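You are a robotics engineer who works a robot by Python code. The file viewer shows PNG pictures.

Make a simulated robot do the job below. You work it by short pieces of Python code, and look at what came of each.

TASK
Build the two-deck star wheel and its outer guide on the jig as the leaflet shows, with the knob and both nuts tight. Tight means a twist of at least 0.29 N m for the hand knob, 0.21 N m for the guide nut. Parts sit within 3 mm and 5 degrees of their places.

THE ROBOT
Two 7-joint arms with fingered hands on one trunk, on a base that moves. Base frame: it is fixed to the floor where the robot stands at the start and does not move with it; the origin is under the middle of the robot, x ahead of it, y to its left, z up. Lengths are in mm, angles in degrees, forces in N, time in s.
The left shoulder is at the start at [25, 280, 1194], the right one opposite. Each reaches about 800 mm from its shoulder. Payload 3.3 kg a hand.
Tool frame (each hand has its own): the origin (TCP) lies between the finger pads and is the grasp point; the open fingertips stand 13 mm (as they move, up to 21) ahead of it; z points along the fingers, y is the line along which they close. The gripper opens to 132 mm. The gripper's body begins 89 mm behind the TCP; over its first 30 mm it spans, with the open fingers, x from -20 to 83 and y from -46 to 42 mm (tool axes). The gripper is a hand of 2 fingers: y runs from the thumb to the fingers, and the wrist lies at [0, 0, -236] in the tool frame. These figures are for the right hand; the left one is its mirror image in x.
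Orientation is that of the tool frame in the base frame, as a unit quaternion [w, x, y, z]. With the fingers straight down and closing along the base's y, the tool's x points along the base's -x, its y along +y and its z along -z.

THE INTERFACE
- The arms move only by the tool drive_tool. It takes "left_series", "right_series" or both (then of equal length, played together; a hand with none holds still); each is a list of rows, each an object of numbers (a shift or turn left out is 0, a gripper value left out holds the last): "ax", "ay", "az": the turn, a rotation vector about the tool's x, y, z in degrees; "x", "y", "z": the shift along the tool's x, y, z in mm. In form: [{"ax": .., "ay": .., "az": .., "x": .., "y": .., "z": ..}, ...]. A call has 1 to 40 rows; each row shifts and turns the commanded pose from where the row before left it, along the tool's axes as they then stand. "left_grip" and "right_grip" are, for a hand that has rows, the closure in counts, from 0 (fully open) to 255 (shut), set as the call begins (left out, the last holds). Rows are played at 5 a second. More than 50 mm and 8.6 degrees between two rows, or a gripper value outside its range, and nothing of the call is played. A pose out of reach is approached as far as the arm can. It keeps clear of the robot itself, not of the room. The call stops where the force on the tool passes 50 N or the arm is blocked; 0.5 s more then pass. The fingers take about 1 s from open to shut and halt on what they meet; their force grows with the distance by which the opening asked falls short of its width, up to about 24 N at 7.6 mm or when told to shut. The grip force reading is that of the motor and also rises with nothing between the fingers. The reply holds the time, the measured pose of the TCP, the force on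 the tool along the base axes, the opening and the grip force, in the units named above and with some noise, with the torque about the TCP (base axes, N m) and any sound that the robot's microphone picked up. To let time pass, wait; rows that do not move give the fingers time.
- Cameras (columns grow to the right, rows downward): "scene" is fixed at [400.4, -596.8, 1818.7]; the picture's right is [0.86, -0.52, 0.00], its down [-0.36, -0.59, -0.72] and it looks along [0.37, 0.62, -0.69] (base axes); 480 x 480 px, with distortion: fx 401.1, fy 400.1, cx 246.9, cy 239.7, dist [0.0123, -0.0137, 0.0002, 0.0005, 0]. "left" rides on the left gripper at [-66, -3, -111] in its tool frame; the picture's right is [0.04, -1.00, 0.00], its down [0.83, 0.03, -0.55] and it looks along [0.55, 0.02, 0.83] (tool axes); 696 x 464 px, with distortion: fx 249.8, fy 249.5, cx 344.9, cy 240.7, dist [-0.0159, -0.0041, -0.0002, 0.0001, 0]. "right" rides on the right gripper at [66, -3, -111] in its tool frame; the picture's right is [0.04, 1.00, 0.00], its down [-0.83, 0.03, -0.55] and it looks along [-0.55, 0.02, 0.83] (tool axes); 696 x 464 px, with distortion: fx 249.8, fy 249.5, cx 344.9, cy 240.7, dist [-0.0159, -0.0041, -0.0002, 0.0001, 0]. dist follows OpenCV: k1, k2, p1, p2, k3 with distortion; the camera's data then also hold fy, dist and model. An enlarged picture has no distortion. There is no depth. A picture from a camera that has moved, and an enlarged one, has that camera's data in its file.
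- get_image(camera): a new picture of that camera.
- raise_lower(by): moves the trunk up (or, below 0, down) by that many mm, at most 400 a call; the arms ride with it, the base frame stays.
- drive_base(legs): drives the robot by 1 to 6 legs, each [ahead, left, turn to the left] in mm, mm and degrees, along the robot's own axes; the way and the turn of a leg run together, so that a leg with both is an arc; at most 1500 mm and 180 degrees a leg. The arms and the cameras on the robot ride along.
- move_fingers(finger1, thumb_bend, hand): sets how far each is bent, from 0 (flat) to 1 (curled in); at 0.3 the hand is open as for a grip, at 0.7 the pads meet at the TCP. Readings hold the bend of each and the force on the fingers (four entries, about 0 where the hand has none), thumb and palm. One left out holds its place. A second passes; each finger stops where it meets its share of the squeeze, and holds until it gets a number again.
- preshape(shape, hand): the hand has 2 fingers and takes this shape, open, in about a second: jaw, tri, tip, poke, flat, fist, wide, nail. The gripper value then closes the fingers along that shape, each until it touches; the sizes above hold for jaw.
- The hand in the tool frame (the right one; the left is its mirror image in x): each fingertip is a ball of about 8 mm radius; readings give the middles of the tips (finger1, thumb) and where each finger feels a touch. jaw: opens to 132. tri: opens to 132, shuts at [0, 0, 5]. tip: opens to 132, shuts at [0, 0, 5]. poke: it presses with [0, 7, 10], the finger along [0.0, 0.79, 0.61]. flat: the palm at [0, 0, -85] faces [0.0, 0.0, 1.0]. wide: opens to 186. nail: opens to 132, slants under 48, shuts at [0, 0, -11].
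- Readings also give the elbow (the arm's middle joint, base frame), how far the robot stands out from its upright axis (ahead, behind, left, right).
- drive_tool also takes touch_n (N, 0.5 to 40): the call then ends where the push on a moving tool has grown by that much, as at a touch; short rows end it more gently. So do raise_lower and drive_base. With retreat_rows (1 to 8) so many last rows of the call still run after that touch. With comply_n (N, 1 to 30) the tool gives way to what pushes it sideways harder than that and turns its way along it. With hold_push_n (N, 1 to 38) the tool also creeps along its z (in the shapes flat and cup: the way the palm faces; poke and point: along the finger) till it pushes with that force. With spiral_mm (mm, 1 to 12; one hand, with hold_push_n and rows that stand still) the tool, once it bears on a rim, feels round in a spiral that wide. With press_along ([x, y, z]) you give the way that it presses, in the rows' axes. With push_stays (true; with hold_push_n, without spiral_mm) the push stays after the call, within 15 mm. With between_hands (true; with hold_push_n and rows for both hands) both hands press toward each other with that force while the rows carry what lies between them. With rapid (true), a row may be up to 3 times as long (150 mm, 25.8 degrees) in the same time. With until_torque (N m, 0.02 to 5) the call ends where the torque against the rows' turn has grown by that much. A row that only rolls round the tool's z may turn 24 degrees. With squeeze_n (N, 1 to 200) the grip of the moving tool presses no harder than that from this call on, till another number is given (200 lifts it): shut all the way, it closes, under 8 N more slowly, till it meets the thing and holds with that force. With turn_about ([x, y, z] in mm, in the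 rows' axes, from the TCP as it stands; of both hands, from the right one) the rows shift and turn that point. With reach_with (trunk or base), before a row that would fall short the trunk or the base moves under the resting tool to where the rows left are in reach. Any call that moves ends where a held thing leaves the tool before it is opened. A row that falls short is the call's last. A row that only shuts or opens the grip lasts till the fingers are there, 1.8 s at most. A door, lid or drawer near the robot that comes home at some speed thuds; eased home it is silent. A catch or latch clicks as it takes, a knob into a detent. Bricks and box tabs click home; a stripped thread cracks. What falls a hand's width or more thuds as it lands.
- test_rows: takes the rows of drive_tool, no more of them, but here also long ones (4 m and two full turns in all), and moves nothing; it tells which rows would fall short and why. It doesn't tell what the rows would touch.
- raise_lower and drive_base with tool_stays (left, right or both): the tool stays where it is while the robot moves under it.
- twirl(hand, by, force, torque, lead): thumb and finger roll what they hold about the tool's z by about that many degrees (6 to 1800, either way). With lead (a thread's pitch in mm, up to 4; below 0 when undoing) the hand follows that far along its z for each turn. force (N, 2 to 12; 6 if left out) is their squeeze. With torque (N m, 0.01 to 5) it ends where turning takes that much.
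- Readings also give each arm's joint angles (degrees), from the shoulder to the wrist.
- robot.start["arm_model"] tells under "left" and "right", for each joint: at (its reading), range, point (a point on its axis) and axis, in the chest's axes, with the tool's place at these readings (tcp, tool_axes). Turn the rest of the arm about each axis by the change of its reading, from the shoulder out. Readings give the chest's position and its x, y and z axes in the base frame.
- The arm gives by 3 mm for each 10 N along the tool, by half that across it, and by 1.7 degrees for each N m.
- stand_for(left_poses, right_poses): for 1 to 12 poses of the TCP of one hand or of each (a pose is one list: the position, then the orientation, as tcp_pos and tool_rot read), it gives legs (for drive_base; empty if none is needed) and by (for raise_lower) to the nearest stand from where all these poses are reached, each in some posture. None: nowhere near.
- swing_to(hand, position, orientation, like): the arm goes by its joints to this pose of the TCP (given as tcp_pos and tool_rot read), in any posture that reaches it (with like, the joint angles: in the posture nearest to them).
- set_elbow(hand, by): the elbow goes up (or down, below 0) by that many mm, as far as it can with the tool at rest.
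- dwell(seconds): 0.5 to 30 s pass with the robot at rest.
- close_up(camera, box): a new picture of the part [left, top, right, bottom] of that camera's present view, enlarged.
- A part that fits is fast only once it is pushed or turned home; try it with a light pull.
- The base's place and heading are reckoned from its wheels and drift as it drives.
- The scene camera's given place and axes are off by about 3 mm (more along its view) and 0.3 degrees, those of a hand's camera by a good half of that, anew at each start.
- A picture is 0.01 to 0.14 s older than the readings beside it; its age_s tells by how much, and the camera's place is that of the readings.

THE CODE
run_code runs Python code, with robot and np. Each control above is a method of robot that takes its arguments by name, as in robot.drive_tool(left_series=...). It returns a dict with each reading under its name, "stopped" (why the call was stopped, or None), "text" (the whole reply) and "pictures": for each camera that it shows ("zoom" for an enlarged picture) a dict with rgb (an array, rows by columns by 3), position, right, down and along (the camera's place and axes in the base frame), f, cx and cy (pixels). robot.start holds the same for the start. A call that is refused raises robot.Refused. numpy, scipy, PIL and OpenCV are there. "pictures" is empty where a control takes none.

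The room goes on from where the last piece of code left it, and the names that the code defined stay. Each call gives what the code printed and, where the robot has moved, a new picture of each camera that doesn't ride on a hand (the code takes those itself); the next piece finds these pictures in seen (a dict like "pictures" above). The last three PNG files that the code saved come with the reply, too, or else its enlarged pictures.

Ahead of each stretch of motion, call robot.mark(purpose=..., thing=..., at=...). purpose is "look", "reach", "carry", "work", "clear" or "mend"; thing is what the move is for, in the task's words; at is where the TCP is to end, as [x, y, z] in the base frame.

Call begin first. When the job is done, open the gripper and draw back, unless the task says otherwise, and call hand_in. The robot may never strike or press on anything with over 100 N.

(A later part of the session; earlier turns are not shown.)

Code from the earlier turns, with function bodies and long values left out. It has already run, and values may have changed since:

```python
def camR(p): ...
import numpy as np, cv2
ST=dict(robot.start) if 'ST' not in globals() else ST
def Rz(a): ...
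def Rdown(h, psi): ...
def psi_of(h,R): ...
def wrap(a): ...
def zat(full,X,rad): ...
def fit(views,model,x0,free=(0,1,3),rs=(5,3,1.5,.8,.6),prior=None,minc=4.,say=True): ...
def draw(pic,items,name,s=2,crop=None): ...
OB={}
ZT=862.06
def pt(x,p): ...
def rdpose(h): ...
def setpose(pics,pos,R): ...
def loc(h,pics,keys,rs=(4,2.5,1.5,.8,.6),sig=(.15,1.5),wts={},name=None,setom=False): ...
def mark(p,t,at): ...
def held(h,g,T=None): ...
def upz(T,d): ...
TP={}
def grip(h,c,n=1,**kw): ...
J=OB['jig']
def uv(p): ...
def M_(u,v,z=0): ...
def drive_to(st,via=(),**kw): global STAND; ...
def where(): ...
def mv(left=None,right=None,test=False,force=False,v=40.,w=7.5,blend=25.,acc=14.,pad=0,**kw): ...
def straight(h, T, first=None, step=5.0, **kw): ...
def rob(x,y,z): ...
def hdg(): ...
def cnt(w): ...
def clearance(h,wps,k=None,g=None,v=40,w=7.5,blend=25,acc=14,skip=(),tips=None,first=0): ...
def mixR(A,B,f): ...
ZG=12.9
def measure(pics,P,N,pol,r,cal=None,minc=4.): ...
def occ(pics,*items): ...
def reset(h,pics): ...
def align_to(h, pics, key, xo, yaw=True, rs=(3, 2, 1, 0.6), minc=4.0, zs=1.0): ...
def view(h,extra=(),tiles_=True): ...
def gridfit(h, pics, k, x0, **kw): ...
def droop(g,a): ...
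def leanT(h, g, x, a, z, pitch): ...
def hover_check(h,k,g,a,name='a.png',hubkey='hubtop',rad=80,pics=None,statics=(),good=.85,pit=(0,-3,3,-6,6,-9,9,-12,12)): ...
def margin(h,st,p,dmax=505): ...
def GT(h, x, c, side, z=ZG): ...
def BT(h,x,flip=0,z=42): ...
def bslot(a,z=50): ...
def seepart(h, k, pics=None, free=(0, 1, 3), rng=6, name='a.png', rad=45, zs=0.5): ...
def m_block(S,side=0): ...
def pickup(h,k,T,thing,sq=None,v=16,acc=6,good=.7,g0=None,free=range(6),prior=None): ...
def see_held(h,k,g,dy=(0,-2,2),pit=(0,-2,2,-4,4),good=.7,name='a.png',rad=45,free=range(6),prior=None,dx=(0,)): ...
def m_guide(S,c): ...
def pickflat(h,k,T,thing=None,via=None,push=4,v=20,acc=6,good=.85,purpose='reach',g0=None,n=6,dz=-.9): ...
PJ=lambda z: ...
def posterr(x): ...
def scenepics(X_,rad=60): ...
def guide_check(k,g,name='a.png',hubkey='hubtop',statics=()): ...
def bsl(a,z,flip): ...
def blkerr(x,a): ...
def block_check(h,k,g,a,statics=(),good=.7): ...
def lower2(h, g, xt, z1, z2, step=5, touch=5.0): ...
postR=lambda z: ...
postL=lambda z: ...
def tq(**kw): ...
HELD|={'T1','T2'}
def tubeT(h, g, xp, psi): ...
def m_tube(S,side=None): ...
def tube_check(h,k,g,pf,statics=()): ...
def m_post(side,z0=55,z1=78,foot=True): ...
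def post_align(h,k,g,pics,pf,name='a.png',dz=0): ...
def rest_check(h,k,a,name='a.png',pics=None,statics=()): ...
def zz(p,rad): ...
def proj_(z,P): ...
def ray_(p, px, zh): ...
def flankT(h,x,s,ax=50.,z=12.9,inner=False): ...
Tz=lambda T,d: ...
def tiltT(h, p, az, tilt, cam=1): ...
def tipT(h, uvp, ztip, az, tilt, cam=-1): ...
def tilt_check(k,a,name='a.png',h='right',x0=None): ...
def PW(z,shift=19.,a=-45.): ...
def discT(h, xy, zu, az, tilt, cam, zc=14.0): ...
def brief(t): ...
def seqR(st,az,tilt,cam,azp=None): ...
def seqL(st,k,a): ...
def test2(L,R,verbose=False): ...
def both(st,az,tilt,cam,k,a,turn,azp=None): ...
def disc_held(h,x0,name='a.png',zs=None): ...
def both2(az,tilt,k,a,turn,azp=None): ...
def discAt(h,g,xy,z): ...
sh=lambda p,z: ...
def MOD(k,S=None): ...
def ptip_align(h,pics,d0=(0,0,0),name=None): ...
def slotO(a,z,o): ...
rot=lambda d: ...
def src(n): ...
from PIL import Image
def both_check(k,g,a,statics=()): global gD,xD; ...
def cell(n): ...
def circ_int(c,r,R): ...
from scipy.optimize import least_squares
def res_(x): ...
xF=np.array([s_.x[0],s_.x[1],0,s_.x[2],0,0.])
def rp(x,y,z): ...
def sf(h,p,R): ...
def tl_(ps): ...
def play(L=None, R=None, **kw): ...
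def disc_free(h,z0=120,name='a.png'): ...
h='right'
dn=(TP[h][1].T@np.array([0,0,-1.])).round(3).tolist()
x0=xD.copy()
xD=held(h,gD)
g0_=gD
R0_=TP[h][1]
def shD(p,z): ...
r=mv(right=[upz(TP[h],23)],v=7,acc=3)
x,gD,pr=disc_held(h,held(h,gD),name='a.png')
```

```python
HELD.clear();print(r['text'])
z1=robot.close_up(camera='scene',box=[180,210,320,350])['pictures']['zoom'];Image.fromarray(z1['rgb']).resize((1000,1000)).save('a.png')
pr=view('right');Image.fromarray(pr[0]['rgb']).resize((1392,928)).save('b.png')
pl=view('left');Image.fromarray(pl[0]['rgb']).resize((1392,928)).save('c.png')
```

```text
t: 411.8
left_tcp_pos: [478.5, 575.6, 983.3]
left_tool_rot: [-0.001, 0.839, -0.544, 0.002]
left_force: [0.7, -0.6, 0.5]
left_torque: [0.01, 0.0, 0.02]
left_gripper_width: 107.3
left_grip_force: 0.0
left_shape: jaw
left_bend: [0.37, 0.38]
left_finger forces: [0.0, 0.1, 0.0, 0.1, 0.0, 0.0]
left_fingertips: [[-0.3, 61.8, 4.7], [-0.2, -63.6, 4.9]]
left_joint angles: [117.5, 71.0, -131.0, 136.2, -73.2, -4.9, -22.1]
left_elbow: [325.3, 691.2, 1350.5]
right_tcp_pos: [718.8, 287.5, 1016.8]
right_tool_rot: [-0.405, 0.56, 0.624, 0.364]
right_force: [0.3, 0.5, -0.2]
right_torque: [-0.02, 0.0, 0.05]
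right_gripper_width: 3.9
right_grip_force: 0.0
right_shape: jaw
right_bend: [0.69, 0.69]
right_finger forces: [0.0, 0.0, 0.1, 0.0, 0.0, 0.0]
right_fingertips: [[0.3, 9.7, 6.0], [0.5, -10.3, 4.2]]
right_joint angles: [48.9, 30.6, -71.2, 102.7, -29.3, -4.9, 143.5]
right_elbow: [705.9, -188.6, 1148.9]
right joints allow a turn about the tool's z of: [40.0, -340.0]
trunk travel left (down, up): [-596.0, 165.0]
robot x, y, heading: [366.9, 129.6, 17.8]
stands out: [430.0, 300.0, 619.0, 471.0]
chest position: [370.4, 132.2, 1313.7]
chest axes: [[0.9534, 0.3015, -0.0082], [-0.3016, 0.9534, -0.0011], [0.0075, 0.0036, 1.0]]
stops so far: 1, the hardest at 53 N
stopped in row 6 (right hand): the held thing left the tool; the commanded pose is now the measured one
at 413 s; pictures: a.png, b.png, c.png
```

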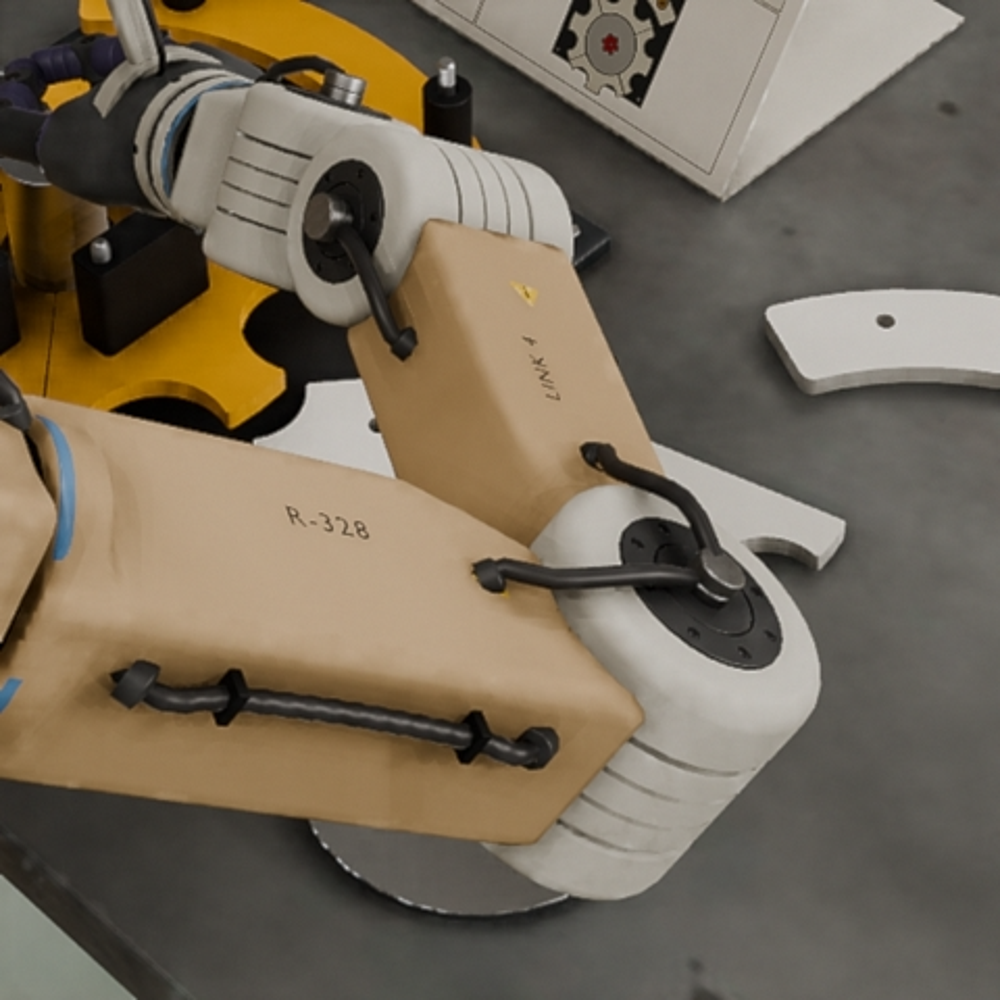

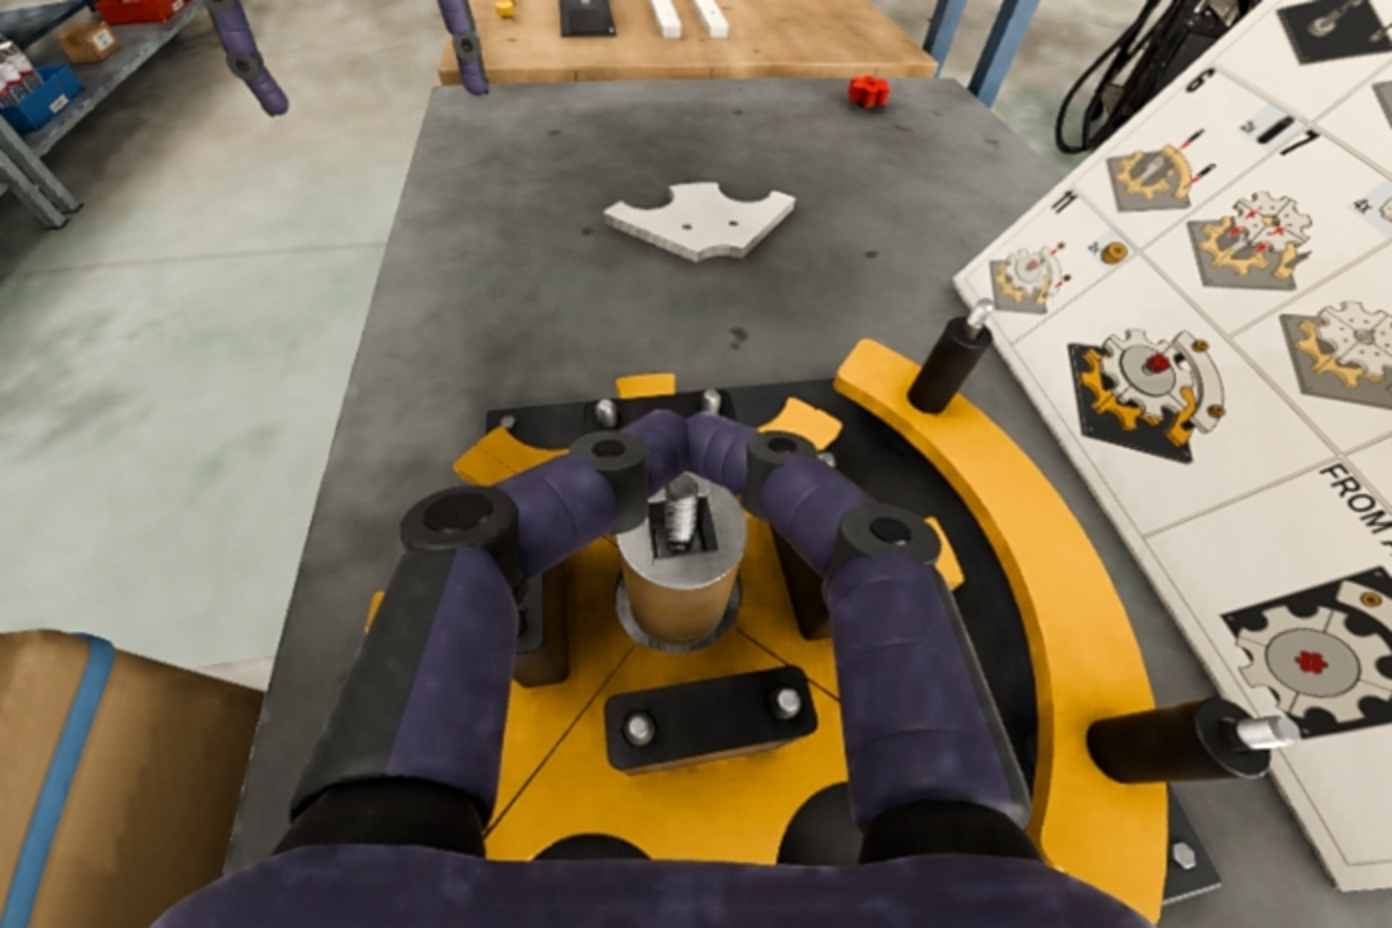

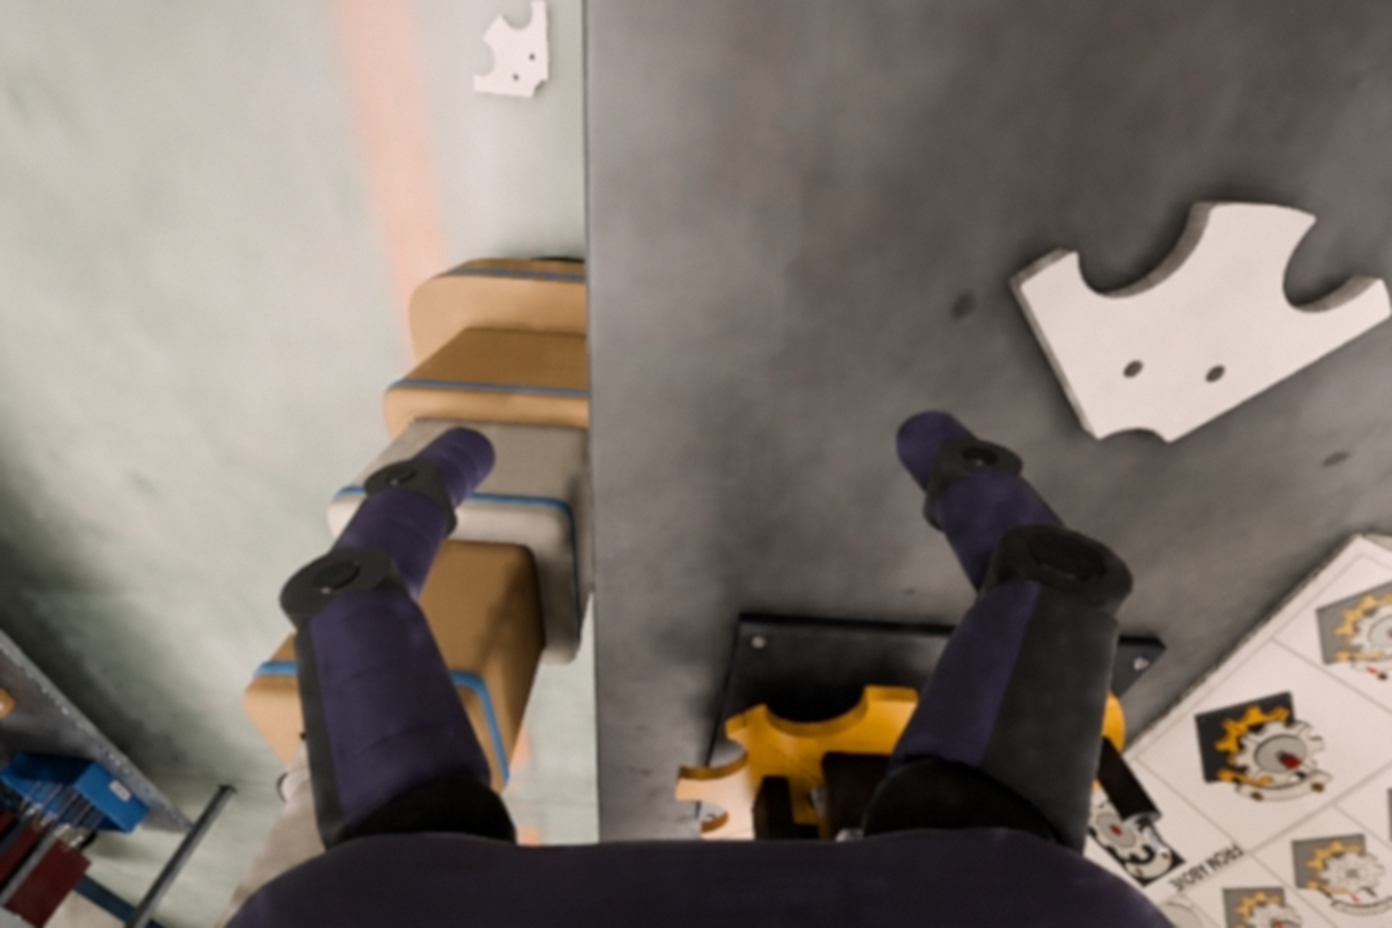

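```python
h='right';TP[h]=rdpose(h);p0=TP[h]
for k in('W1','W2','disc'):OB[k]=np.r_[M_(-50,-300,0),0,0,0]
RV=Rdown(h,hdg()+80)
wr=[(M_(-8,-40,168),mixR(p0[1],RV,.15)),(M_(-30,-190,200),mixR(p0[1],RV,.7)),(rob(320,-300,200),RV)]
print(tq(right=wr,v=36,acc=9));c_=clearance(h,wr,tips=[[0,62,5],[0,-62,5]],first=3)
assert c_>8
mark('mend','white segment',wr[-1][0])
r=mv(right=wr,v=36,acc=9,right_grip=cnt(110))
pr=view('right');Image.fromarray(pr[0]['rgb']).resize((1392,928),Image.BICUBIC).save('b.png')
z1=robot.close_up(camera='scene',box=[180,210,320,350])['pictures']['zoom'];Image.fromarray(z1['rgb']).resize((1000,1000),Image.BICUBIC).save('a.png')
```

```text
(False, '15 rows; right hand would fall short: row 7, 8, 9 (row 7: joint 5, 7 at its end (1 is at the shoulder); short by 19.0 mm and 4.0 degrees; the last pos')
clearance {'fingers': (38.2, 'pin', 3)}
15 rows; right hand would fall short: row 7, 8, 9 (row 7: joint 5, 7 at its end (1 is at the shoulder); short by 19.0 mm and 4.0 degrees; the last pose is in reach with the trunk moved by 50.0 mm; with reach_with the robot looks for a place from which the rows are in reach)
Traceback (most recent call last):
  File "code230", line 8, in <module>
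    r=mv(right=wr,v=36,acc=9,right_grip=cnt(110))
  File "code38", line 11, in mv
    if not ok:raise RuntimeError('out of reach, not moved')
              ^^^^^^^^^^^^^^^^^^^^^^^^^^^^^^^^^^^^^^^^^^^^^
RuntimeError: out of reach, not moved
at 413 s; pictures: scene
```

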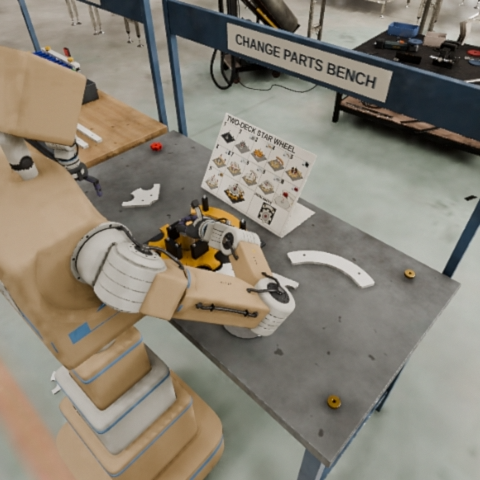

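```python
for ps in(100,120,150,180):
  for z in(170,200):
    RV=Rdown(h,hdg()+ps)
    wr=[(M_(-8,-40,162),mixR(p0[1],RV,.12)),(M_(-30,-190,z),mixR(p0[1],RV,.6)),(rob(320,-320,z),RV)]
    print(ps,z,tq(right=wr,v=36,acc=9))
```

```text
100 170 (True, '15 rows; every row is in reach')
100 200 (True, '15 rows; every row is in reach')
120 170 (True, '16 rows; every row is in reach')
120 200 (True, '16 rows; every row is in reach')
150 170 (True, '17 rows; every row is in reach')
150 200 (True, '17 rows; every row is in reach')
180 170 (True, '20 rows; every row is in reach')
180 200 (True, '20 rows; every row is in reach')
at 413 s; pictures: scene
```

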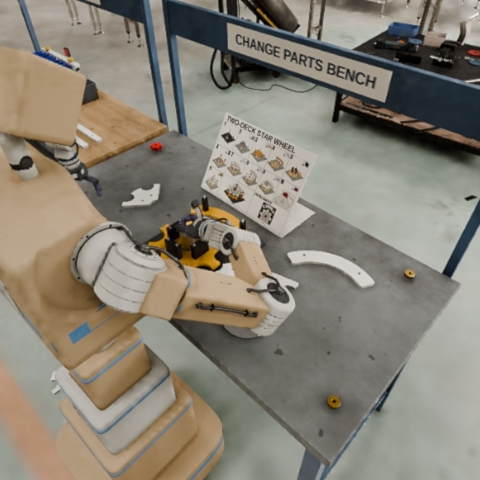

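```python
RV=Rdown(h,hdg()+100);z=185
wr=[(M_(-8,-40,162),mixR(p0[1],RV,.12)),(M_(-30,-190,z),mixR(p0[1],RV,.6)),(rob(320,-300,z),RV)]
assert clearance(h,wr,tips=[[0,62,5],[0,-62,5]],first=3)>8
mark('mend','white segment',wr[-1][0])
r=mv(right=wr,v=36,acc=9,right_grip=cnt(110))
pr=view('right');Image.fromarray(pr[0]['rgb']).resize((1392,928),Image.BICUBIC).save('b.png')
z1=robot.close_up(camera='scene',box=[180,210,320,350])['pictures']['zoom'];Image.fromarray(z1['rgb']).resize((1000,1000),Image.BICUBIC).save('a.png')
```

```text
clearance {'fingers': (37.8, 'pin', 3)}
14 rows t 416.3 stopped: None
right [ 755.52  -64.2  1047.1 ] psi 116.7 F [-0.3, -0.3, -1.1] T [-0.02, 0.03, 0.0] w 109.4 gf 0.0 tips [[0.3, 63.1, 5.0], [-0.4, -63.8, 4.7]] ff [0.0, 0.0] q [117, 46, -116, 125, -74, 11, 156]
  > right joints allow a turn about the tool's z of: [10.0, -330.0]
  > stops so far: 1, the hardest at 53 N
at 416 s; pictures: scene, b.png, a.png
```

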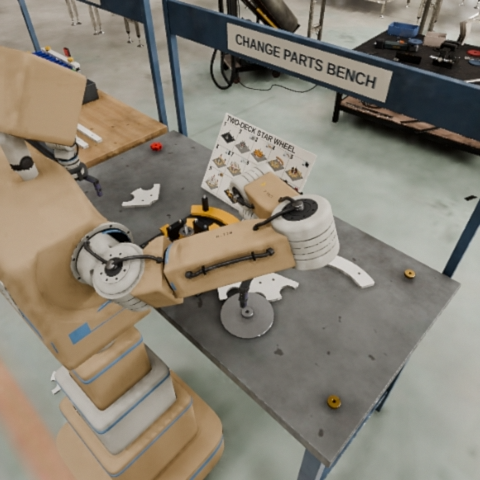

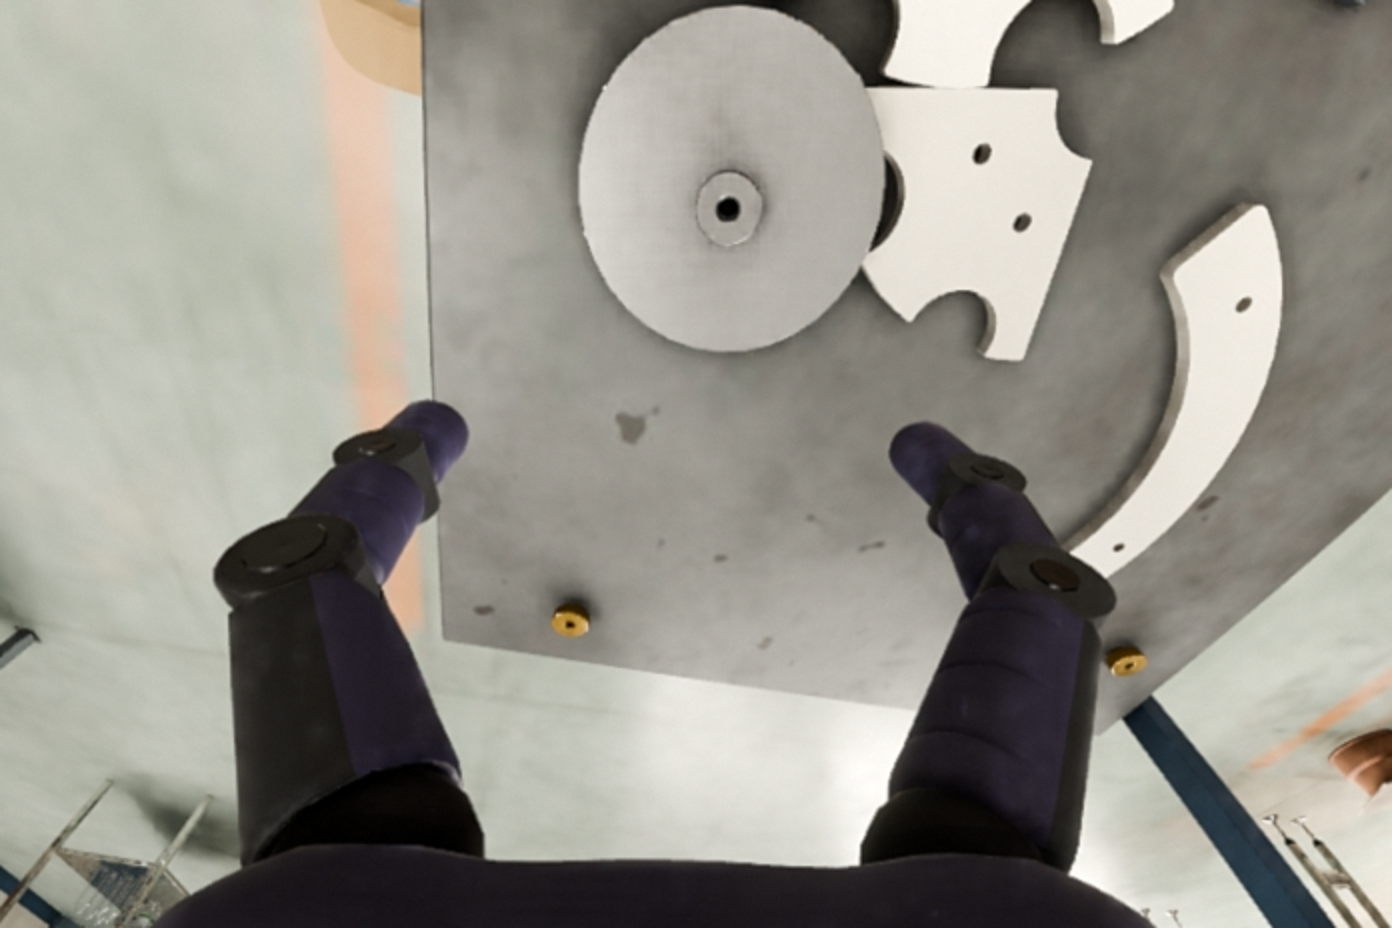

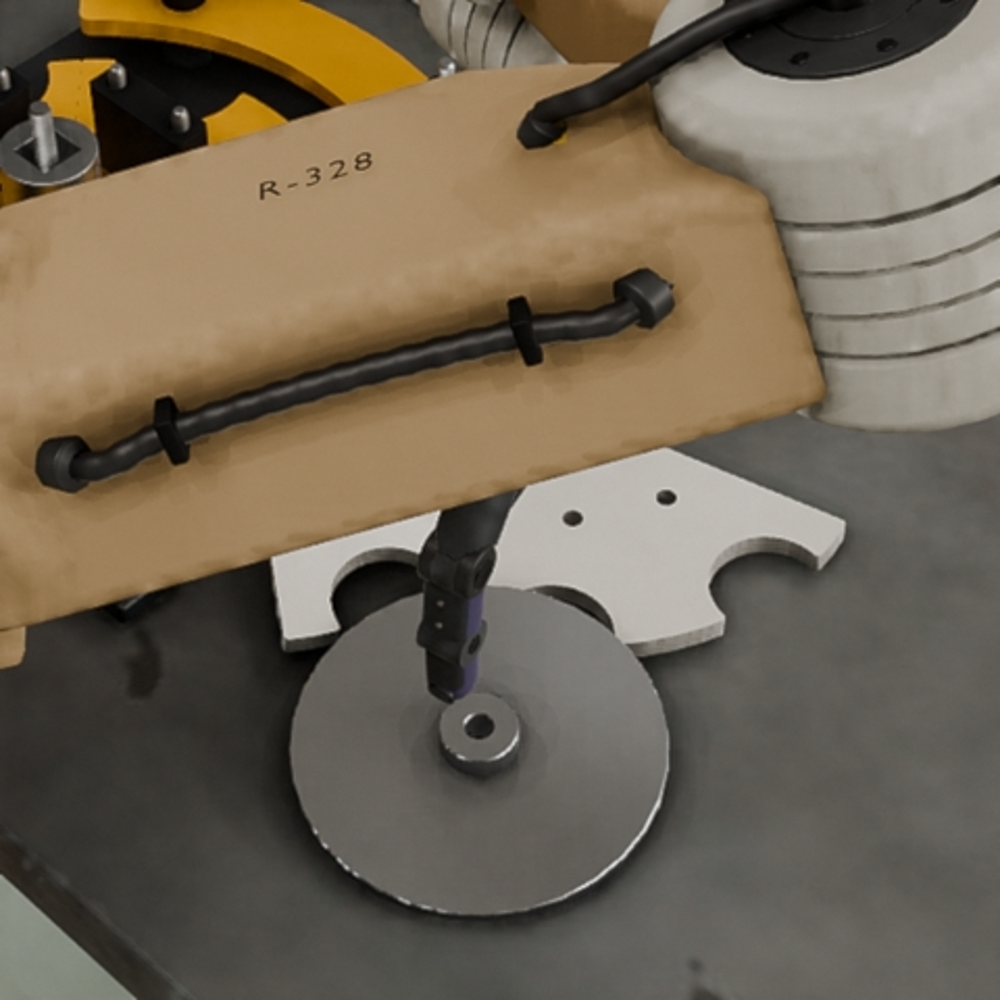

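```python
reset('right',pr);occ(pr)
O=loc('right',pr,['GW','N1'],rs=(4,2.5,1.5,.8,.6))
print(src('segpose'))
def seg_from(p,pts,model,zt):
    Q=np.array([ray_(p,(a/2,b/2),zt)[:2] for a,b in pts]);best=None
    for y0 in(0,90,180,270):
        s_=least_squares(lambda x:((np.array(model)@Rz(x[2])[:2,:2].T+x[:2])-Q).ravel(),[*Q[0],y0])
        if best is None or s_.cost<best.cost:best=s_
    print('res',best.fun.round(1));return np.array([best.x[0],best.x[1],ZT+zt-10,wrap(best.x[2]),0,0])
x0=seg_from(pr[0],[(982,153),(1021,222),(1056,89),(1091,160),(910,321)],[(58.27,-21.21),(58.27,21.21),(20,-19.4),(20,19.4),(127.6,25)],10)
c=ray_(pr[0],(729/2,208/2),21);xd=np.array([c[0],c[1],ZT+4,0,0,0.])
xd,Od=fit(pr,MOD('disc'),xd,free=(0,1,2,4,5),rs=(4,2.5,1.5,.8,.6));print('disc',uv(xd[:3]),xd[2]-ZT,xd[4:]);occ(pr,('disc',xd))
x1,O1=fit(pr,MOD('W1'),x0,free=(0,1,3),rs=(2.5,1.5,.8,.6));print('W1',uv(x1[:3]),x1[3]-J[3])
x2=seg_from(pr[0],[(885,75),(988,87),(1115,43),(1172,8)],[(127.6,-25),(127.6,25),(107.9,72.6),(92.2,91.6)],10);print('W2',uv(x2[:3]),x2[3]-J[3])
OB['W1']=x1;OB['W2']=x2;OB['disc']=xd
draw(pr[0],[(MOD('disc'),xd,Od[0]),(MOD('W1'),x1,O1[0]),(MOD('W2'),x2),(MOD('GW'),OB['GW'])],'a.png',s=2)
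pl=view('left');reset('left',pl);occ(pl);O=loc('left',pl,['W3','plate'],rs=(4,2.5,1.5,.8,.6))
z=zat(pl[0],pt(xF,[70,0,10]),130);setpose([z],pl[0]['position'],camR(pl[0]));z['caps']=pl[0]['caps']
xF2,OF=fit([pl[0],z][:1],MOD('W4'),xF,free=(0,1,3),rs=(20,12,8,5,3),minc=3.);print('W4',uv(xF2[:3]),xF2[3]-J[3],xF2-xF)
draw(z,[(MOD('W4'),xF2)],'b.png',s=1.5)
print(ST['stands out'],ST['right_elbow'],where())
```

```text
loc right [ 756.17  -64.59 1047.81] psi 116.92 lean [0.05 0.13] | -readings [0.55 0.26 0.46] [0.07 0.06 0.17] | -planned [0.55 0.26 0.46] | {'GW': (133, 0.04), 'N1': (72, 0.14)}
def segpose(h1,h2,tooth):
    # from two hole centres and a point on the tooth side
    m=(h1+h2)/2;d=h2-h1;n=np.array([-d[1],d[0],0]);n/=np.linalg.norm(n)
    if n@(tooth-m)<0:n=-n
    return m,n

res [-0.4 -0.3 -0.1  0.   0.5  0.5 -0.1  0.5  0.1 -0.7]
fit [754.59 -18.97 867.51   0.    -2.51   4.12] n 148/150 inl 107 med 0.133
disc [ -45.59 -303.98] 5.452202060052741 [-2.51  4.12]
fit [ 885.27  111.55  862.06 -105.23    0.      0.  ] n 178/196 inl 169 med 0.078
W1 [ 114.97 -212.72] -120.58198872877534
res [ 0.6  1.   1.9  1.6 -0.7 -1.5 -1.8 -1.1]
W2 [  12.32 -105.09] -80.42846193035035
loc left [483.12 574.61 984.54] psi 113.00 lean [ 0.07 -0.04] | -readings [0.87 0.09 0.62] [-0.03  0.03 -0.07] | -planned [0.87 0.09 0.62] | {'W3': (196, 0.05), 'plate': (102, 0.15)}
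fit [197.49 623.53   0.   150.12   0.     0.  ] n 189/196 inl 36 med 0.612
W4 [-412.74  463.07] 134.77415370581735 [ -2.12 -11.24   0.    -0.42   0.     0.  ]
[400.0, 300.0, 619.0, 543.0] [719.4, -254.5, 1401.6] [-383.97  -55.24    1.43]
at 416 s; pictures: a.png, b.png
```

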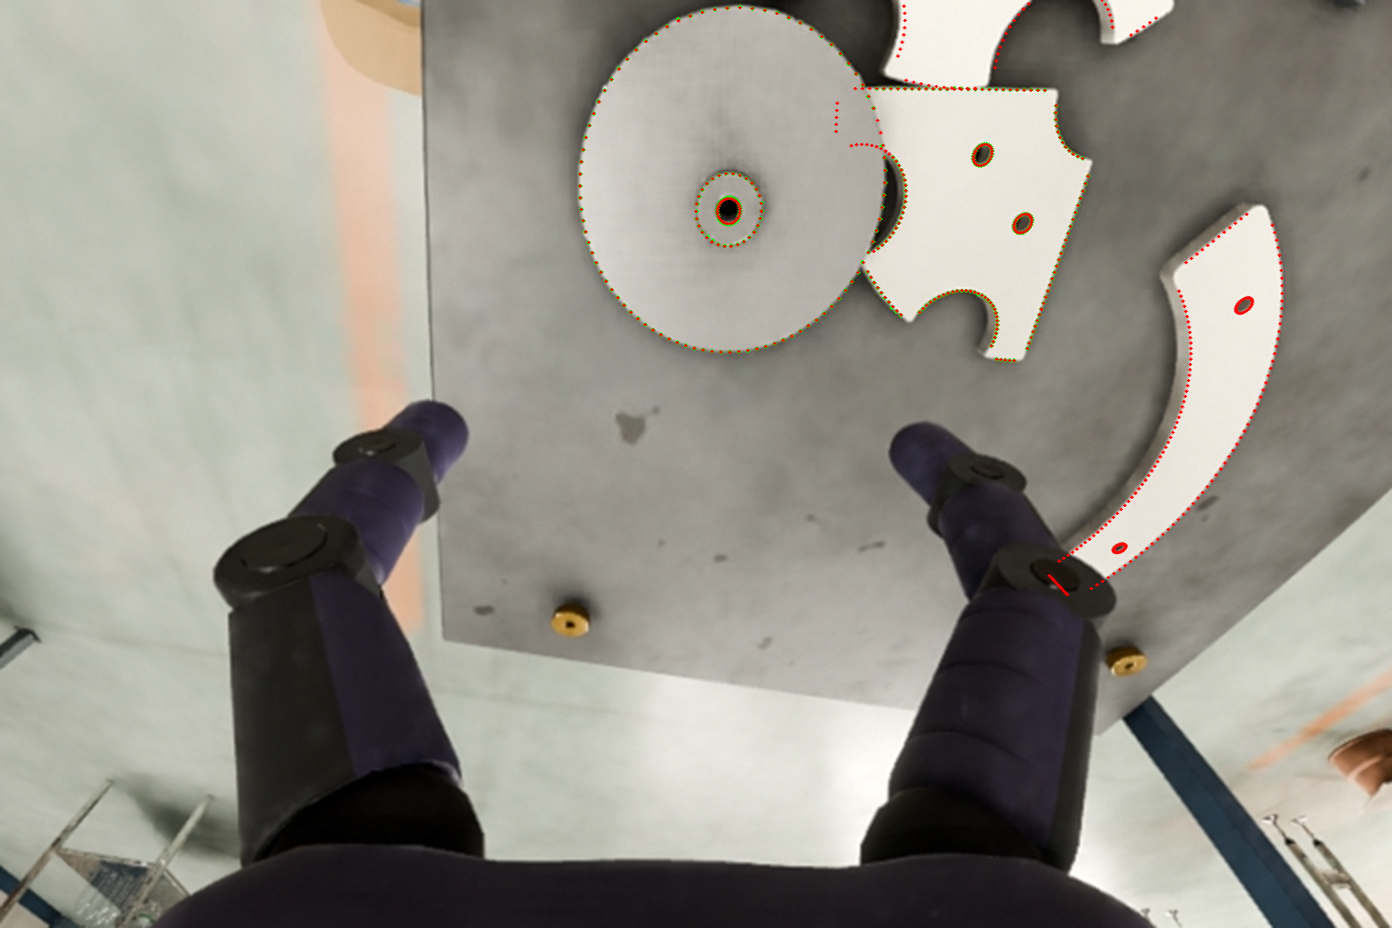

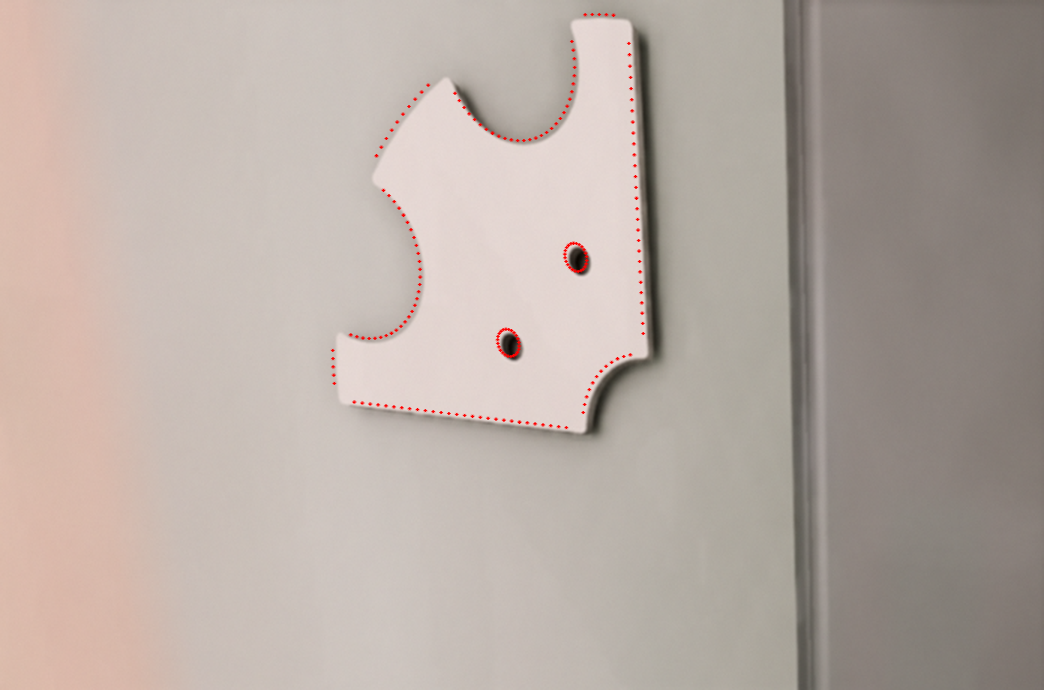

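```python
OB['W4']=xF2.copy();h='left';TP[h]=rdpose(h)
T=flankT(h,xF2,-1,ax=45,z=ZG);print(uv(T[0]),psi_of(h,T[1]),hdg())
for x,y in[(221,413),(180,413),(150,430),(250,380)]:
  for lo in(590,560):
    print((x,y),lo,tq(left=[(rob(x,y,13+lo+120-ZT),T[1]),(rob(x,y,13+lo-3-ZT),T[1])],v=40,acc=10))
```

```text
[-457.69  520.45] 112.70310516457235 16.77970130103185
(221, 413) 590 (True, '14 rows; every row is in reach')
(221, 413) 560 (True, '15 rows; every row is in reach')
(180, 413) 590 (True, '14 rows; every row is in reach')
(180, 413) 560 (True, '15 rows; every row is in reach')
(150, 430) 590 (True, '15 rows; every row is in reach')
(150, 430) 560 (True, '15 rows; every row is in reach')
(250, 380) 590 (True, '14 rows; every row is in reach')
(250, 380) 560 (True, '15 rows; every row is in reach')
at 416 s; pictures: scene
```

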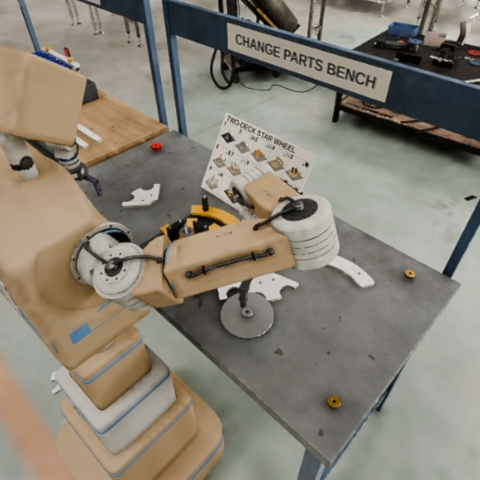

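```python
mark('mend','white segment',T[0])
drive_to((-685,110,1.4))
print(ST['stands out'])
pl=view('left');Image.fromarray(pl[0]['rgb']).resize((1392,928),Image.BICUBIC).save('b.png')
z1=robot.close_up(camera='scene',box=[150,190,330,370])['pictures']['zoom'];Image.fromarray(z1['rgb']).resize((1000,1000),Image.BICUBIC).save('a.png')
```

```text
[[-296.9, 172.6, -0.03]] now at [-690.25  112.69    1.43]
t 418.7 stopped: None
left [150.26 656.39 982.8 ] psi 113.1 F [0.9, -0.5, -0.1] T [0.01, 0.0, 0.02] w 107.3 gf 0.2 tips [[-0.3, 61.8, 4.7], [-0.2, -63.6, 4.9]] ff [0.0, 0.0] q [117, 71, -131, 136, -73, -5, -22]
right [ 423.33   17.52 1045.4 ] psi 116.7 F [0.7, -0.2, 0.1] T [-0.01, 0.01, 0.05] w 109.4 gf 0.0 tips [[0.3, 63.1, 5.0], [-0.4, -63.8, 4.7]] ff [0.0, 0.0] q [116, 46, -116, 125, -74, 11, 156]
  > stops so far: 1, the hardest at 53 N
[402.0, 295.0, 617.0, 544.0]
at 419 s; pictures: scene, b.png, a.png
```

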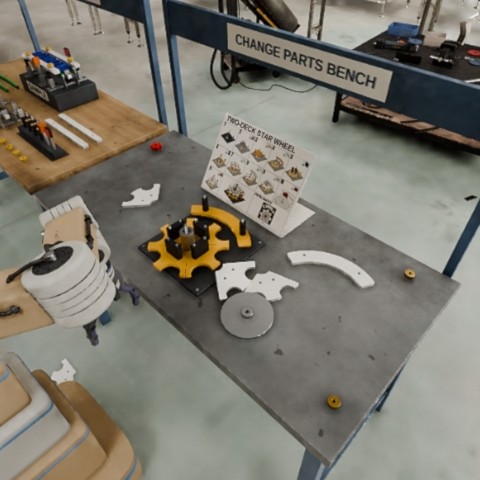

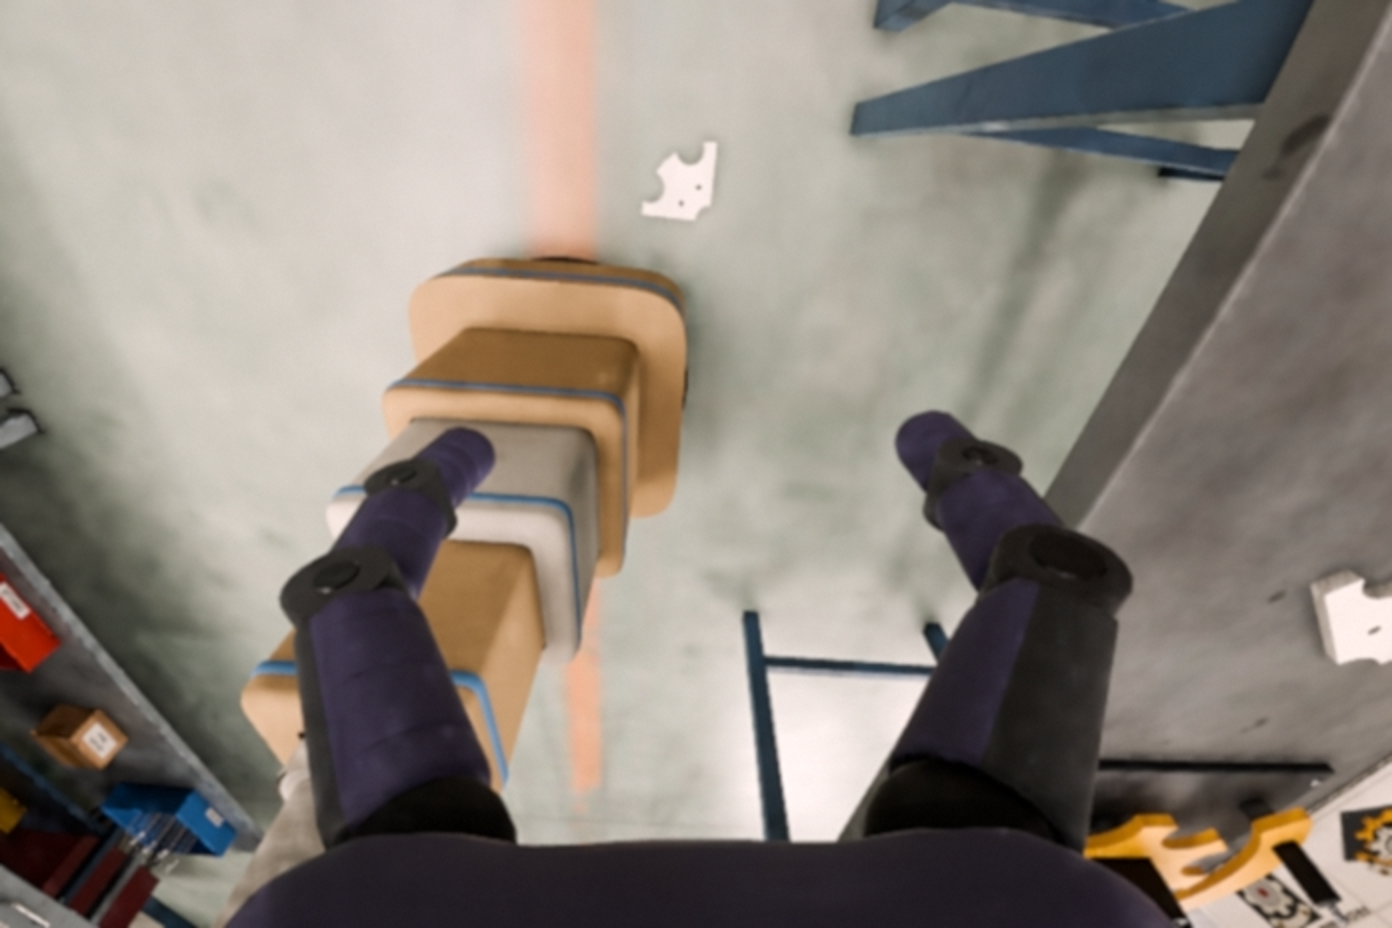

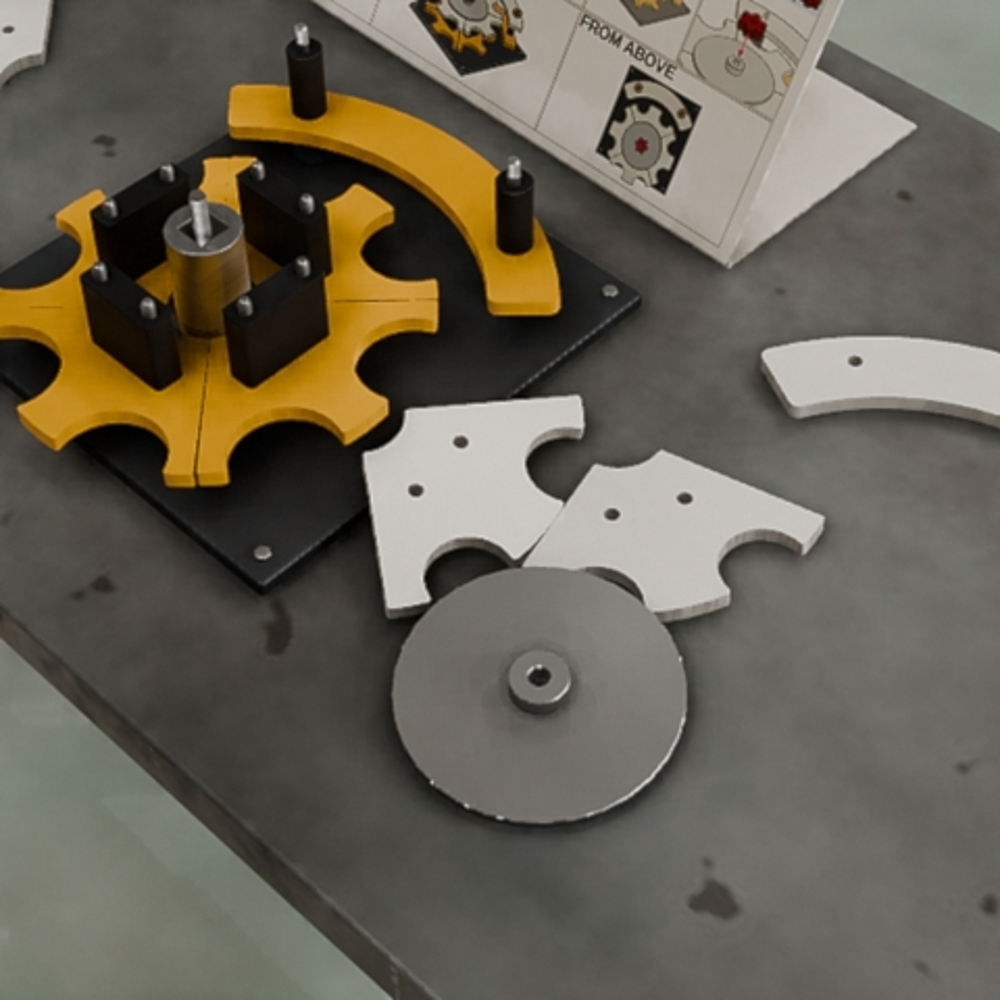

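```python
z1=robot.close_up(camera='scene',box=[200,130,280,210])['pictures']['zoom'];Image.fromarray(z1['rgb']).resize((1200,1200),Image.BICUBIC).save('a.png')
z1=robot.close_up(camera='scene',box=[240,150,320,230])['pictures']['zoom'];Image.fromarray(z1['rgb']).resize((1200,1200),Image.BICUBIC).save('b.png')
sp=scenepics([M_(30,-200,5),M_(0,0,80)],130)
x2,O2=fit(sp,MOD('W2'),OB['W2']+[0,0,14,0,6,0],free=range(6),rs=(4,2.5,1.5,.8,.6),minc=3.);print('W2',uv(x2[:3]),x2[2]-ZT,x2[3]-J[3],x2[4:])
x1,O1=fit(sp,MOD('W1'),OB['W1'],free=(0,1,3),rs=(2.5,1.5,.8,.6),minc=3.);print('W1',x1-OB['W1'])
xh,Oh=fit(sp,MOD('hubtop'),OB['hub'],free=(0,1,3),rs=(2.5,1.5,.8,.6),minc=3.);print('hub',xh-OB['hub'])
for k in('Y1','Y2','Y3','Y4','GY'):
    xy_,_=fit(sp,MOD(k),OB[k],free=(0,1,3),rs=(2.5,1.5,.8,.6),say=False);print(k,(xy_-OB[k])[[0,1,3]])
draw(sp[0],[(MOD('W2'),x2,O2[0]),(MOD('W1'),x1),(MOD('disc'),OB['disc'])],'c.png',s=2.2);OB['W2']=x2
```

```text
fit [756.82 187.18 881.08 -65.51   7.95   1.3 ] n 196/196 inl 179 med 0.077
W2 [  11.12 -105.78] 19.021606666894513 -80.85783654141194 [7.95 1.3 ]
fit [ 885.8   111.96  862.06 -105.29    0.      0.  ] n 151/196 inl 139 med 0.048
W1 [ 0.53  0.42  0.   -0.06  0.    0.  ]
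fit [718.91 285.17 892.06  15.44   0.     0.  ] n 190/200 inl 89 med 0.279
hub [ 0.61 -0.93  0.   -0.37  0.    0.  ]
Y1 [ 0.55 -0.44 -0.21]
Y2 [0.59 0.62 0.03]
Y3 [ 0.65  0.52 -0.12]
Y4 [ 0.85 -0.5  -0.65]
GY [-0.39  0.54 -0.01]
at 419 s; pictures: a.png, b.png, c.png
```

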